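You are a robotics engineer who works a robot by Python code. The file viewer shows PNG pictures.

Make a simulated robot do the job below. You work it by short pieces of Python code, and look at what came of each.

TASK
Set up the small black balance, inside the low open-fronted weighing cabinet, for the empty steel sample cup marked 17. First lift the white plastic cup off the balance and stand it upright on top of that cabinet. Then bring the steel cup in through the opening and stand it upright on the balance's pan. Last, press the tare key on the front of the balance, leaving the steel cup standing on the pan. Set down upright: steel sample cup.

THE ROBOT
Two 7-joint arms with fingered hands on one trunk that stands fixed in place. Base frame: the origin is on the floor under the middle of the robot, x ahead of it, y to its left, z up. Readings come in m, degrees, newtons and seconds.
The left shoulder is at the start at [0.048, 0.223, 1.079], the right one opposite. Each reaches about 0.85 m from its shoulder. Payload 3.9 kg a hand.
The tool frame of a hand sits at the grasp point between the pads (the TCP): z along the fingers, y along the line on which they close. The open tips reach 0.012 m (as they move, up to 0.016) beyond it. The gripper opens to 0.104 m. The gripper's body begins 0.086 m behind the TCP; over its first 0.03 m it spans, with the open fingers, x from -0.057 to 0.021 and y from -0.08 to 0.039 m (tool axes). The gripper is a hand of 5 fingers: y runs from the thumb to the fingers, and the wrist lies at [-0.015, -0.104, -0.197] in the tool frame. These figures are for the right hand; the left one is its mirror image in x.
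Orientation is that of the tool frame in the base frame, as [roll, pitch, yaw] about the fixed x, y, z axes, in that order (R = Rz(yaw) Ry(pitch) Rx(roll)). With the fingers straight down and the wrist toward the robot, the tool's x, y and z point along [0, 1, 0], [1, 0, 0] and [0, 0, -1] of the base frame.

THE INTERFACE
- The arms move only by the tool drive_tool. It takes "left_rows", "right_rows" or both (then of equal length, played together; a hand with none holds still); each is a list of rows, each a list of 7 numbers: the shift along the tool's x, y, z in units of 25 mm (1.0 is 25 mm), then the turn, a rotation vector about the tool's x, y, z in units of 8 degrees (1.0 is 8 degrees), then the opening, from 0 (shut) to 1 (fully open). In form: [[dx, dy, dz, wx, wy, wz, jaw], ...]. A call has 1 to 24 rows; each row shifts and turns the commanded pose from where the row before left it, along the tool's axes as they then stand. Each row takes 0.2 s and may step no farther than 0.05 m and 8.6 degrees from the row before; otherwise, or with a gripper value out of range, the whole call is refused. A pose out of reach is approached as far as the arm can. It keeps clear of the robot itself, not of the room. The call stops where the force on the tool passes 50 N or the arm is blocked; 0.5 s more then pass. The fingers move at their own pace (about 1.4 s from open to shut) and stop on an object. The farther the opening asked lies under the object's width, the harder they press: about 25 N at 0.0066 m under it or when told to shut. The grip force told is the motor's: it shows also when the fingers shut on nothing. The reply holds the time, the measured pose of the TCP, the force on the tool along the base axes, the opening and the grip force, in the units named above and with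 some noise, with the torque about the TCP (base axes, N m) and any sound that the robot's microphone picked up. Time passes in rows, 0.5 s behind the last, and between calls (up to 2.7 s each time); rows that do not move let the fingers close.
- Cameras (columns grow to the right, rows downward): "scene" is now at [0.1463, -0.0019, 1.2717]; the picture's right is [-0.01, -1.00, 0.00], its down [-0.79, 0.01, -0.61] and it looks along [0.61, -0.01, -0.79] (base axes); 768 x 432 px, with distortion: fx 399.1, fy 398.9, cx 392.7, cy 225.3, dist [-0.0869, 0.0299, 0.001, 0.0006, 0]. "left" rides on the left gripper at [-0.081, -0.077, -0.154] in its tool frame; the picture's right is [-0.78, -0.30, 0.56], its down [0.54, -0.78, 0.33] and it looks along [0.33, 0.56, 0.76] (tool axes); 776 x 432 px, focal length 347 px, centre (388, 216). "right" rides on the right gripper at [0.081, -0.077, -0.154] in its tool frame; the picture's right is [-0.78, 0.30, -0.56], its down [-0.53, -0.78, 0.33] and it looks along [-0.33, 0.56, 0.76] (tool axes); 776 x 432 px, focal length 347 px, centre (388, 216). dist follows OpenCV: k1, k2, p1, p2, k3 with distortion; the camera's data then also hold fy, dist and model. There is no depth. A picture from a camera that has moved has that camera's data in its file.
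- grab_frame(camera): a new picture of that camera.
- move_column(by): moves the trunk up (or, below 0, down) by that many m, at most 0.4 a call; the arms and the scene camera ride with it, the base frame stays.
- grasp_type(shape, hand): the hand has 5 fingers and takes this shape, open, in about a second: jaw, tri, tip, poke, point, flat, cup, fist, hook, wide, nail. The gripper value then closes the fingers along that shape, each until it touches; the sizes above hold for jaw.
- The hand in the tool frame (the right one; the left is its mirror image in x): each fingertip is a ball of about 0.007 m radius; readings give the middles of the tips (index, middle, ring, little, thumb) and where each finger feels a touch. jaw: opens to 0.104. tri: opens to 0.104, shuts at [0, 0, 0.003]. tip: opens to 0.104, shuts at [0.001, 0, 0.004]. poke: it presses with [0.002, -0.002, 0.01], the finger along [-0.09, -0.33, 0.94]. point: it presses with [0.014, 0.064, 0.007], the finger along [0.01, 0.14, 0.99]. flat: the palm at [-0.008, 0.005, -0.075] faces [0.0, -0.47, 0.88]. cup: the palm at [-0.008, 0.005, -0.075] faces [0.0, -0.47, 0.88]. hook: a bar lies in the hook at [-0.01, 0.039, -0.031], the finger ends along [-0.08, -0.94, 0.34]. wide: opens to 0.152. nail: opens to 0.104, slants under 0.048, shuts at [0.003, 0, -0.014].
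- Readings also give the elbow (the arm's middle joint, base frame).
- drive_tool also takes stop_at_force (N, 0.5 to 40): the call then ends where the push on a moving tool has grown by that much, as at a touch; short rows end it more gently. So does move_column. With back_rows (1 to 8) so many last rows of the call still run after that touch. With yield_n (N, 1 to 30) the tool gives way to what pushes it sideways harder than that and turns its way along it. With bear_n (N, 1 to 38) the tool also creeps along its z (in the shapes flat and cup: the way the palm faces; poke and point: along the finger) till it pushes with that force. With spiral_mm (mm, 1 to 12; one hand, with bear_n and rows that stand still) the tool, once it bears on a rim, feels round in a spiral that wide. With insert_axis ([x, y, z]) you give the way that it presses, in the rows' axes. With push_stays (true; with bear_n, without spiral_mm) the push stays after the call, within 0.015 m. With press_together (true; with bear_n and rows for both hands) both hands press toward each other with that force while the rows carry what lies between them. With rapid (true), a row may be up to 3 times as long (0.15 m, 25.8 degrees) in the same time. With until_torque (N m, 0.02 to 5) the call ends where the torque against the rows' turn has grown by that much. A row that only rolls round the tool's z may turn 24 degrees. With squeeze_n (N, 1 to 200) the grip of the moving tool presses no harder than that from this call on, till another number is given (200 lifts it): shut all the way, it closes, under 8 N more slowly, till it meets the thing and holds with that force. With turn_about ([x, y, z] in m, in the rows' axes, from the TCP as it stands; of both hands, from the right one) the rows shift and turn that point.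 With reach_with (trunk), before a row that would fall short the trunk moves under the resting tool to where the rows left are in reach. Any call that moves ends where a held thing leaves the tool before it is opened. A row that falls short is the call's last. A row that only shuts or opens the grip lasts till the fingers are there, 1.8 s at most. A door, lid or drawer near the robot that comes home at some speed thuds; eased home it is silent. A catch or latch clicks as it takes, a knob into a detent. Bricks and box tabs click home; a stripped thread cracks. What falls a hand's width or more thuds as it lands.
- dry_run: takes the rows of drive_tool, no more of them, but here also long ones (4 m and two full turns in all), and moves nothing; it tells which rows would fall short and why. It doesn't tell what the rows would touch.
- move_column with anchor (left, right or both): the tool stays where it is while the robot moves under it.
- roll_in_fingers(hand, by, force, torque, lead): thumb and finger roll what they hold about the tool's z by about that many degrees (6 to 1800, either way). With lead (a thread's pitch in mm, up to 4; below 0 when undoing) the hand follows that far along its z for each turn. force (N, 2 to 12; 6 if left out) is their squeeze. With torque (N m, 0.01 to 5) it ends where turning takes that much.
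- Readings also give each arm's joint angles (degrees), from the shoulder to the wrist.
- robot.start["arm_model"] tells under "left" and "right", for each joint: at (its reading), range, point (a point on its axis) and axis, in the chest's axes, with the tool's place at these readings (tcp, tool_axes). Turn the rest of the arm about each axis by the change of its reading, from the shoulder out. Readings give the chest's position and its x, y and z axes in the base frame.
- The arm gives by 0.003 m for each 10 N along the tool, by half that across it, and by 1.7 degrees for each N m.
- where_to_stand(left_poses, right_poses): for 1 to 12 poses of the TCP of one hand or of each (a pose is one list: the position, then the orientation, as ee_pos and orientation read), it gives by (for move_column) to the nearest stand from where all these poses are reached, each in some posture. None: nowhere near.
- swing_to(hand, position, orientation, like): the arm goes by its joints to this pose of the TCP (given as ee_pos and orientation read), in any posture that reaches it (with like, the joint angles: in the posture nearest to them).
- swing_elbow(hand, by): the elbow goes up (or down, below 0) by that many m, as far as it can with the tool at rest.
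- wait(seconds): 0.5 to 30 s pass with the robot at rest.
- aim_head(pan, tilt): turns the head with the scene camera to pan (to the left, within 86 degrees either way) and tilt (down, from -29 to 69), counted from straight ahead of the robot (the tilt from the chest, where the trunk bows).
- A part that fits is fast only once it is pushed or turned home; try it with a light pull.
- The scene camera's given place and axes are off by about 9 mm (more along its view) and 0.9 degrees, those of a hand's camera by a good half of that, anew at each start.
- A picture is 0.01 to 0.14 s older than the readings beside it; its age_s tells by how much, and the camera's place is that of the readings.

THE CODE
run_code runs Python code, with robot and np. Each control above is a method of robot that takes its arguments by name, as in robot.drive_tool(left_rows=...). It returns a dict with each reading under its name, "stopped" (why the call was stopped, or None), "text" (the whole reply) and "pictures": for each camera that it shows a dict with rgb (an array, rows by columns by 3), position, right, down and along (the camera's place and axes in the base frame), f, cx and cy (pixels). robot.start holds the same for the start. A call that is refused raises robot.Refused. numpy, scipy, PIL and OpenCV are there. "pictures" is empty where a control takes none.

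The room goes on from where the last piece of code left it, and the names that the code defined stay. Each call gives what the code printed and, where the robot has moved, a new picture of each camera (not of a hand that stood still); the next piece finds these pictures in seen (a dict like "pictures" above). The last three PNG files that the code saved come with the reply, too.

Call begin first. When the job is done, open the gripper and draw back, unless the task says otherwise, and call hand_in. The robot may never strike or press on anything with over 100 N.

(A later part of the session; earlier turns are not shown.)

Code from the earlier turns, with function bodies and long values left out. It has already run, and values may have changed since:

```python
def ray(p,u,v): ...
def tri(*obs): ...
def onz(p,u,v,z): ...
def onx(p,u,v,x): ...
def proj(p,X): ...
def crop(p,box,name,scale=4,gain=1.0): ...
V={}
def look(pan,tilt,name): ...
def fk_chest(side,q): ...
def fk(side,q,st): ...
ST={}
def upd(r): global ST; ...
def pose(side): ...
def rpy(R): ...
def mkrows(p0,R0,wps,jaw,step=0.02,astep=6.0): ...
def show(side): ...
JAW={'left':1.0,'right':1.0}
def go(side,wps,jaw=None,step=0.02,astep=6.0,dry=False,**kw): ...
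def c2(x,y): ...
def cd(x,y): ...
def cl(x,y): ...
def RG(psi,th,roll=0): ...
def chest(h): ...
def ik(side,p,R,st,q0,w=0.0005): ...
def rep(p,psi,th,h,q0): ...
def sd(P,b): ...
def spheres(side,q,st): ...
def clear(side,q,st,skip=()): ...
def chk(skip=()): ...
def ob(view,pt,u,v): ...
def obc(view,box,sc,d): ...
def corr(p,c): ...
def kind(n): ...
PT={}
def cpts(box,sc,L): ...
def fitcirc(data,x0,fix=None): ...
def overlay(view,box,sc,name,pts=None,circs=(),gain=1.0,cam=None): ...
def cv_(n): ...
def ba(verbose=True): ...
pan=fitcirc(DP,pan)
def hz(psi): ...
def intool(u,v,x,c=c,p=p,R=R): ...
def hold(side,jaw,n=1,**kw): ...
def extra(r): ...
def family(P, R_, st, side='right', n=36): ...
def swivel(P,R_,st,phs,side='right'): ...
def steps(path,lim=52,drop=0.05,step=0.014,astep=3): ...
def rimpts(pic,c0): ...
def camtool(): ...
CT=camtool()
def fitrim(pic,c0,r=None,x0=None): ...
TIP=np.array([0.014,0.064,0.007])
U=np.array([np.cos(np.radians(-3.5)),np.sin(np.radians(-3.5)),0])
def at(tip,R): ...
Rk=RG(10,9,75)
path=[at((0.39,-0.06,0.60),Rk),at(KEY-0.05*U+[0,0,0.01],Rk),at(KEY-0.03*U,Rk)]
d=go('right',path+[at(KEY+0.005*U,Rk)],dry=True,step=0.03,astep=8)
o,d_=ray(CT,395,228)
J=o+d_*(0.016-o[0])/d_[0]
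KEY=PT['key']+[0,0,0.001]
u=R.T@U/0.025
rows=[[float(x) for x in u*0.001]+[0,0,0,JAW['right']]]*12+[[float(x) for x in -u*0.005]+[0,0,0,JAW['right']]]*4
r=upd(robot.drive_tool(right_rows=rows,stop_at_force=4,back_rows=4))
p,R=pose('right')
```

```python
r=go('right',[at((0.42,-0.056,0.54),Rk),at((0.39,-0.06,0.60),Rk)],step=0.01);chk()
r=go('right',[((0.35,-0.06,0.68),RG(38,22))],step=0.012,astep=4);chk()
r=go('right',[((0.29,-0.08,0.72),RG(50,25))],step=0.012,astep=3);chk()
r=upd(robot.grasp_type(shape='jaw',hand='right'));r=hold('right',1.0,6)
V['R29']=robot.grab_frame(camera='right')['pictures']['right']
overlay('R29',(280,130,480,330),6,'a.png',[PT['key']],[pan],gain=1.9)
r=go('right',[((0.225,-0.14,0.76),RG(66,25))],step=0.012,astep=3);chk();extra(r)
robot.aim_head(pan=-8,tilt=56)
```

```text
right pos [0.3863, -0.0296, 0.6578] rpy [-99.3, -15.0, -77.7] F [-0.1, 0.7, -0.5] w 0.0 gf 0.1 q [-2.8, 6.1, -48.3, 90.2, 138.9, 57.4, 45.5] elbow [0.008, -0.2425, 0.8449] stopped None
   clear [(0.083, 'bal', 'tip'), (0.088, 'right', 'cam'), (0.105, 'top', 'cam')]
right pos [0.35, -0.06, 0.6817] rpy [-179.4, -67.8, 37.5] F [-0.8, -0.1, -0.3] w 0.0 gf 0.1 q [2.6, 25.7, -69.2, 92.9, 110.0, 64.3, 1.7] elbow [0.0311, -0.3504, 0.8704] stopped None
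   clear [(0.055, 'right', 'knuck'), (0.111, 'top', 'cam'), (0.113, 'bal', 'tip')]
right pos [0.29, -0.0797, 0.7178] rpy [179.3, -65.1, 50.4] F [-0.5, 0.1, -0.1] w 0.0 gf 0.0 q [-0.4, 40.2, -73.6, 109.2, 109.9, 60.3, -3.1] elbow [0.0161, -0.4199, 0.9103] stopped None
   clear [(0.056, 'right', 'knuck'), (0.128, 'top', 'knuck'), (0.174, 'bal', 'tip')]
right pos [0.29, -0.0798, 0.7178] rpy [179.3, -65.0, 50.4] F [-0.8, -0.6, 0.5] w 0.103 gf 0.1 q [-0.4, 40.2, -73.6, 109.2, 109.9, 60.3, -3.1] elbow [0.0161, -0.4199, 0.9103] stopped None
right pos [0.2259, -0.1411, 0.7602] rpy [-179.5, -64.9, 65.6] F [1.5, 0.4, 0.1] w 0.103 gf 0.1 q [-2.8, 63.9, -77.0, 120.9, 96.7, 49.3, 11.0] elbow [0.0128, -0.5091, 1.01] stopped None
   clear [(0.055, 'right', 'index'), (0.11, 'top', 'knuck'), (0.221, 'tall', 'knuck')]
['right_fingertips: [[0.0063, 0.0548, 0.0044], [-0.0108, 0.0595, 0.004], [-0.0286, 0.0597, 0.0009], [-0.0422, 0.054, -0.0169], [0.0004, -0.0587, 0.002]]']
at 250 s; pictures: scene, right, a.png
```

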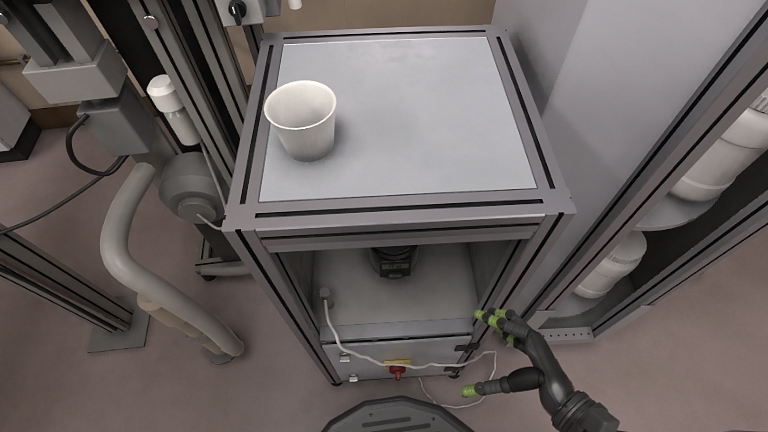

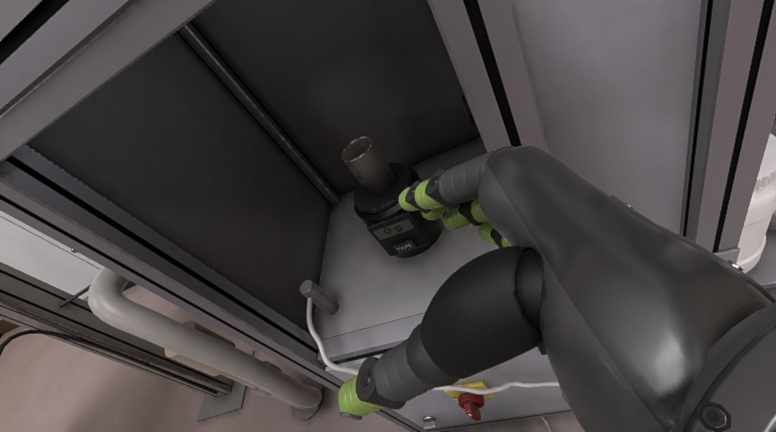

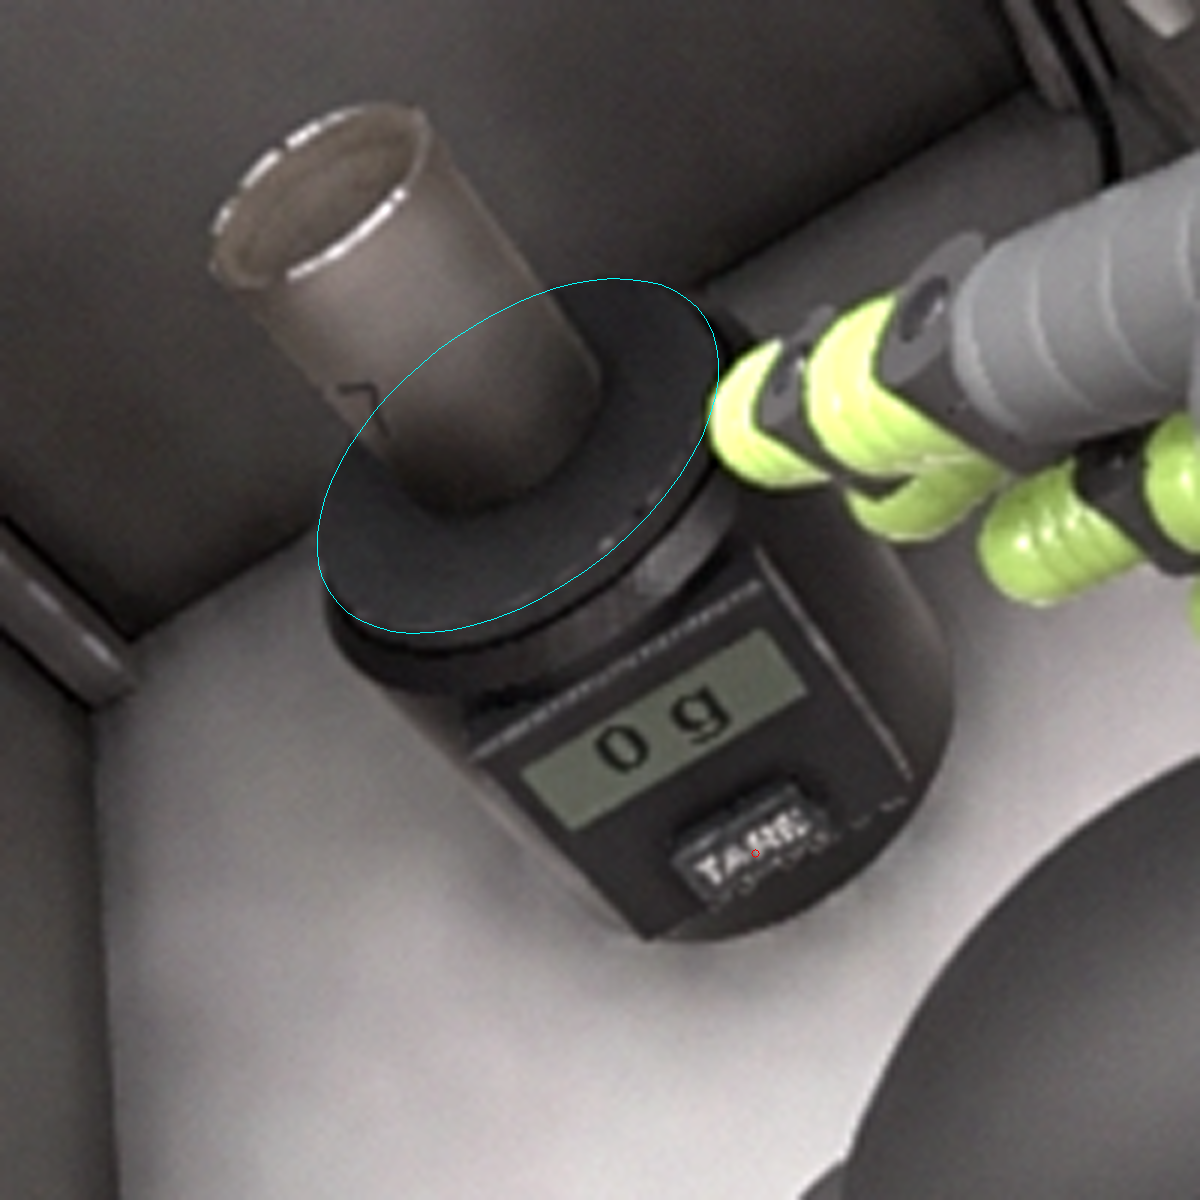

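Request:
hand_in()

```text
Handed in.
```

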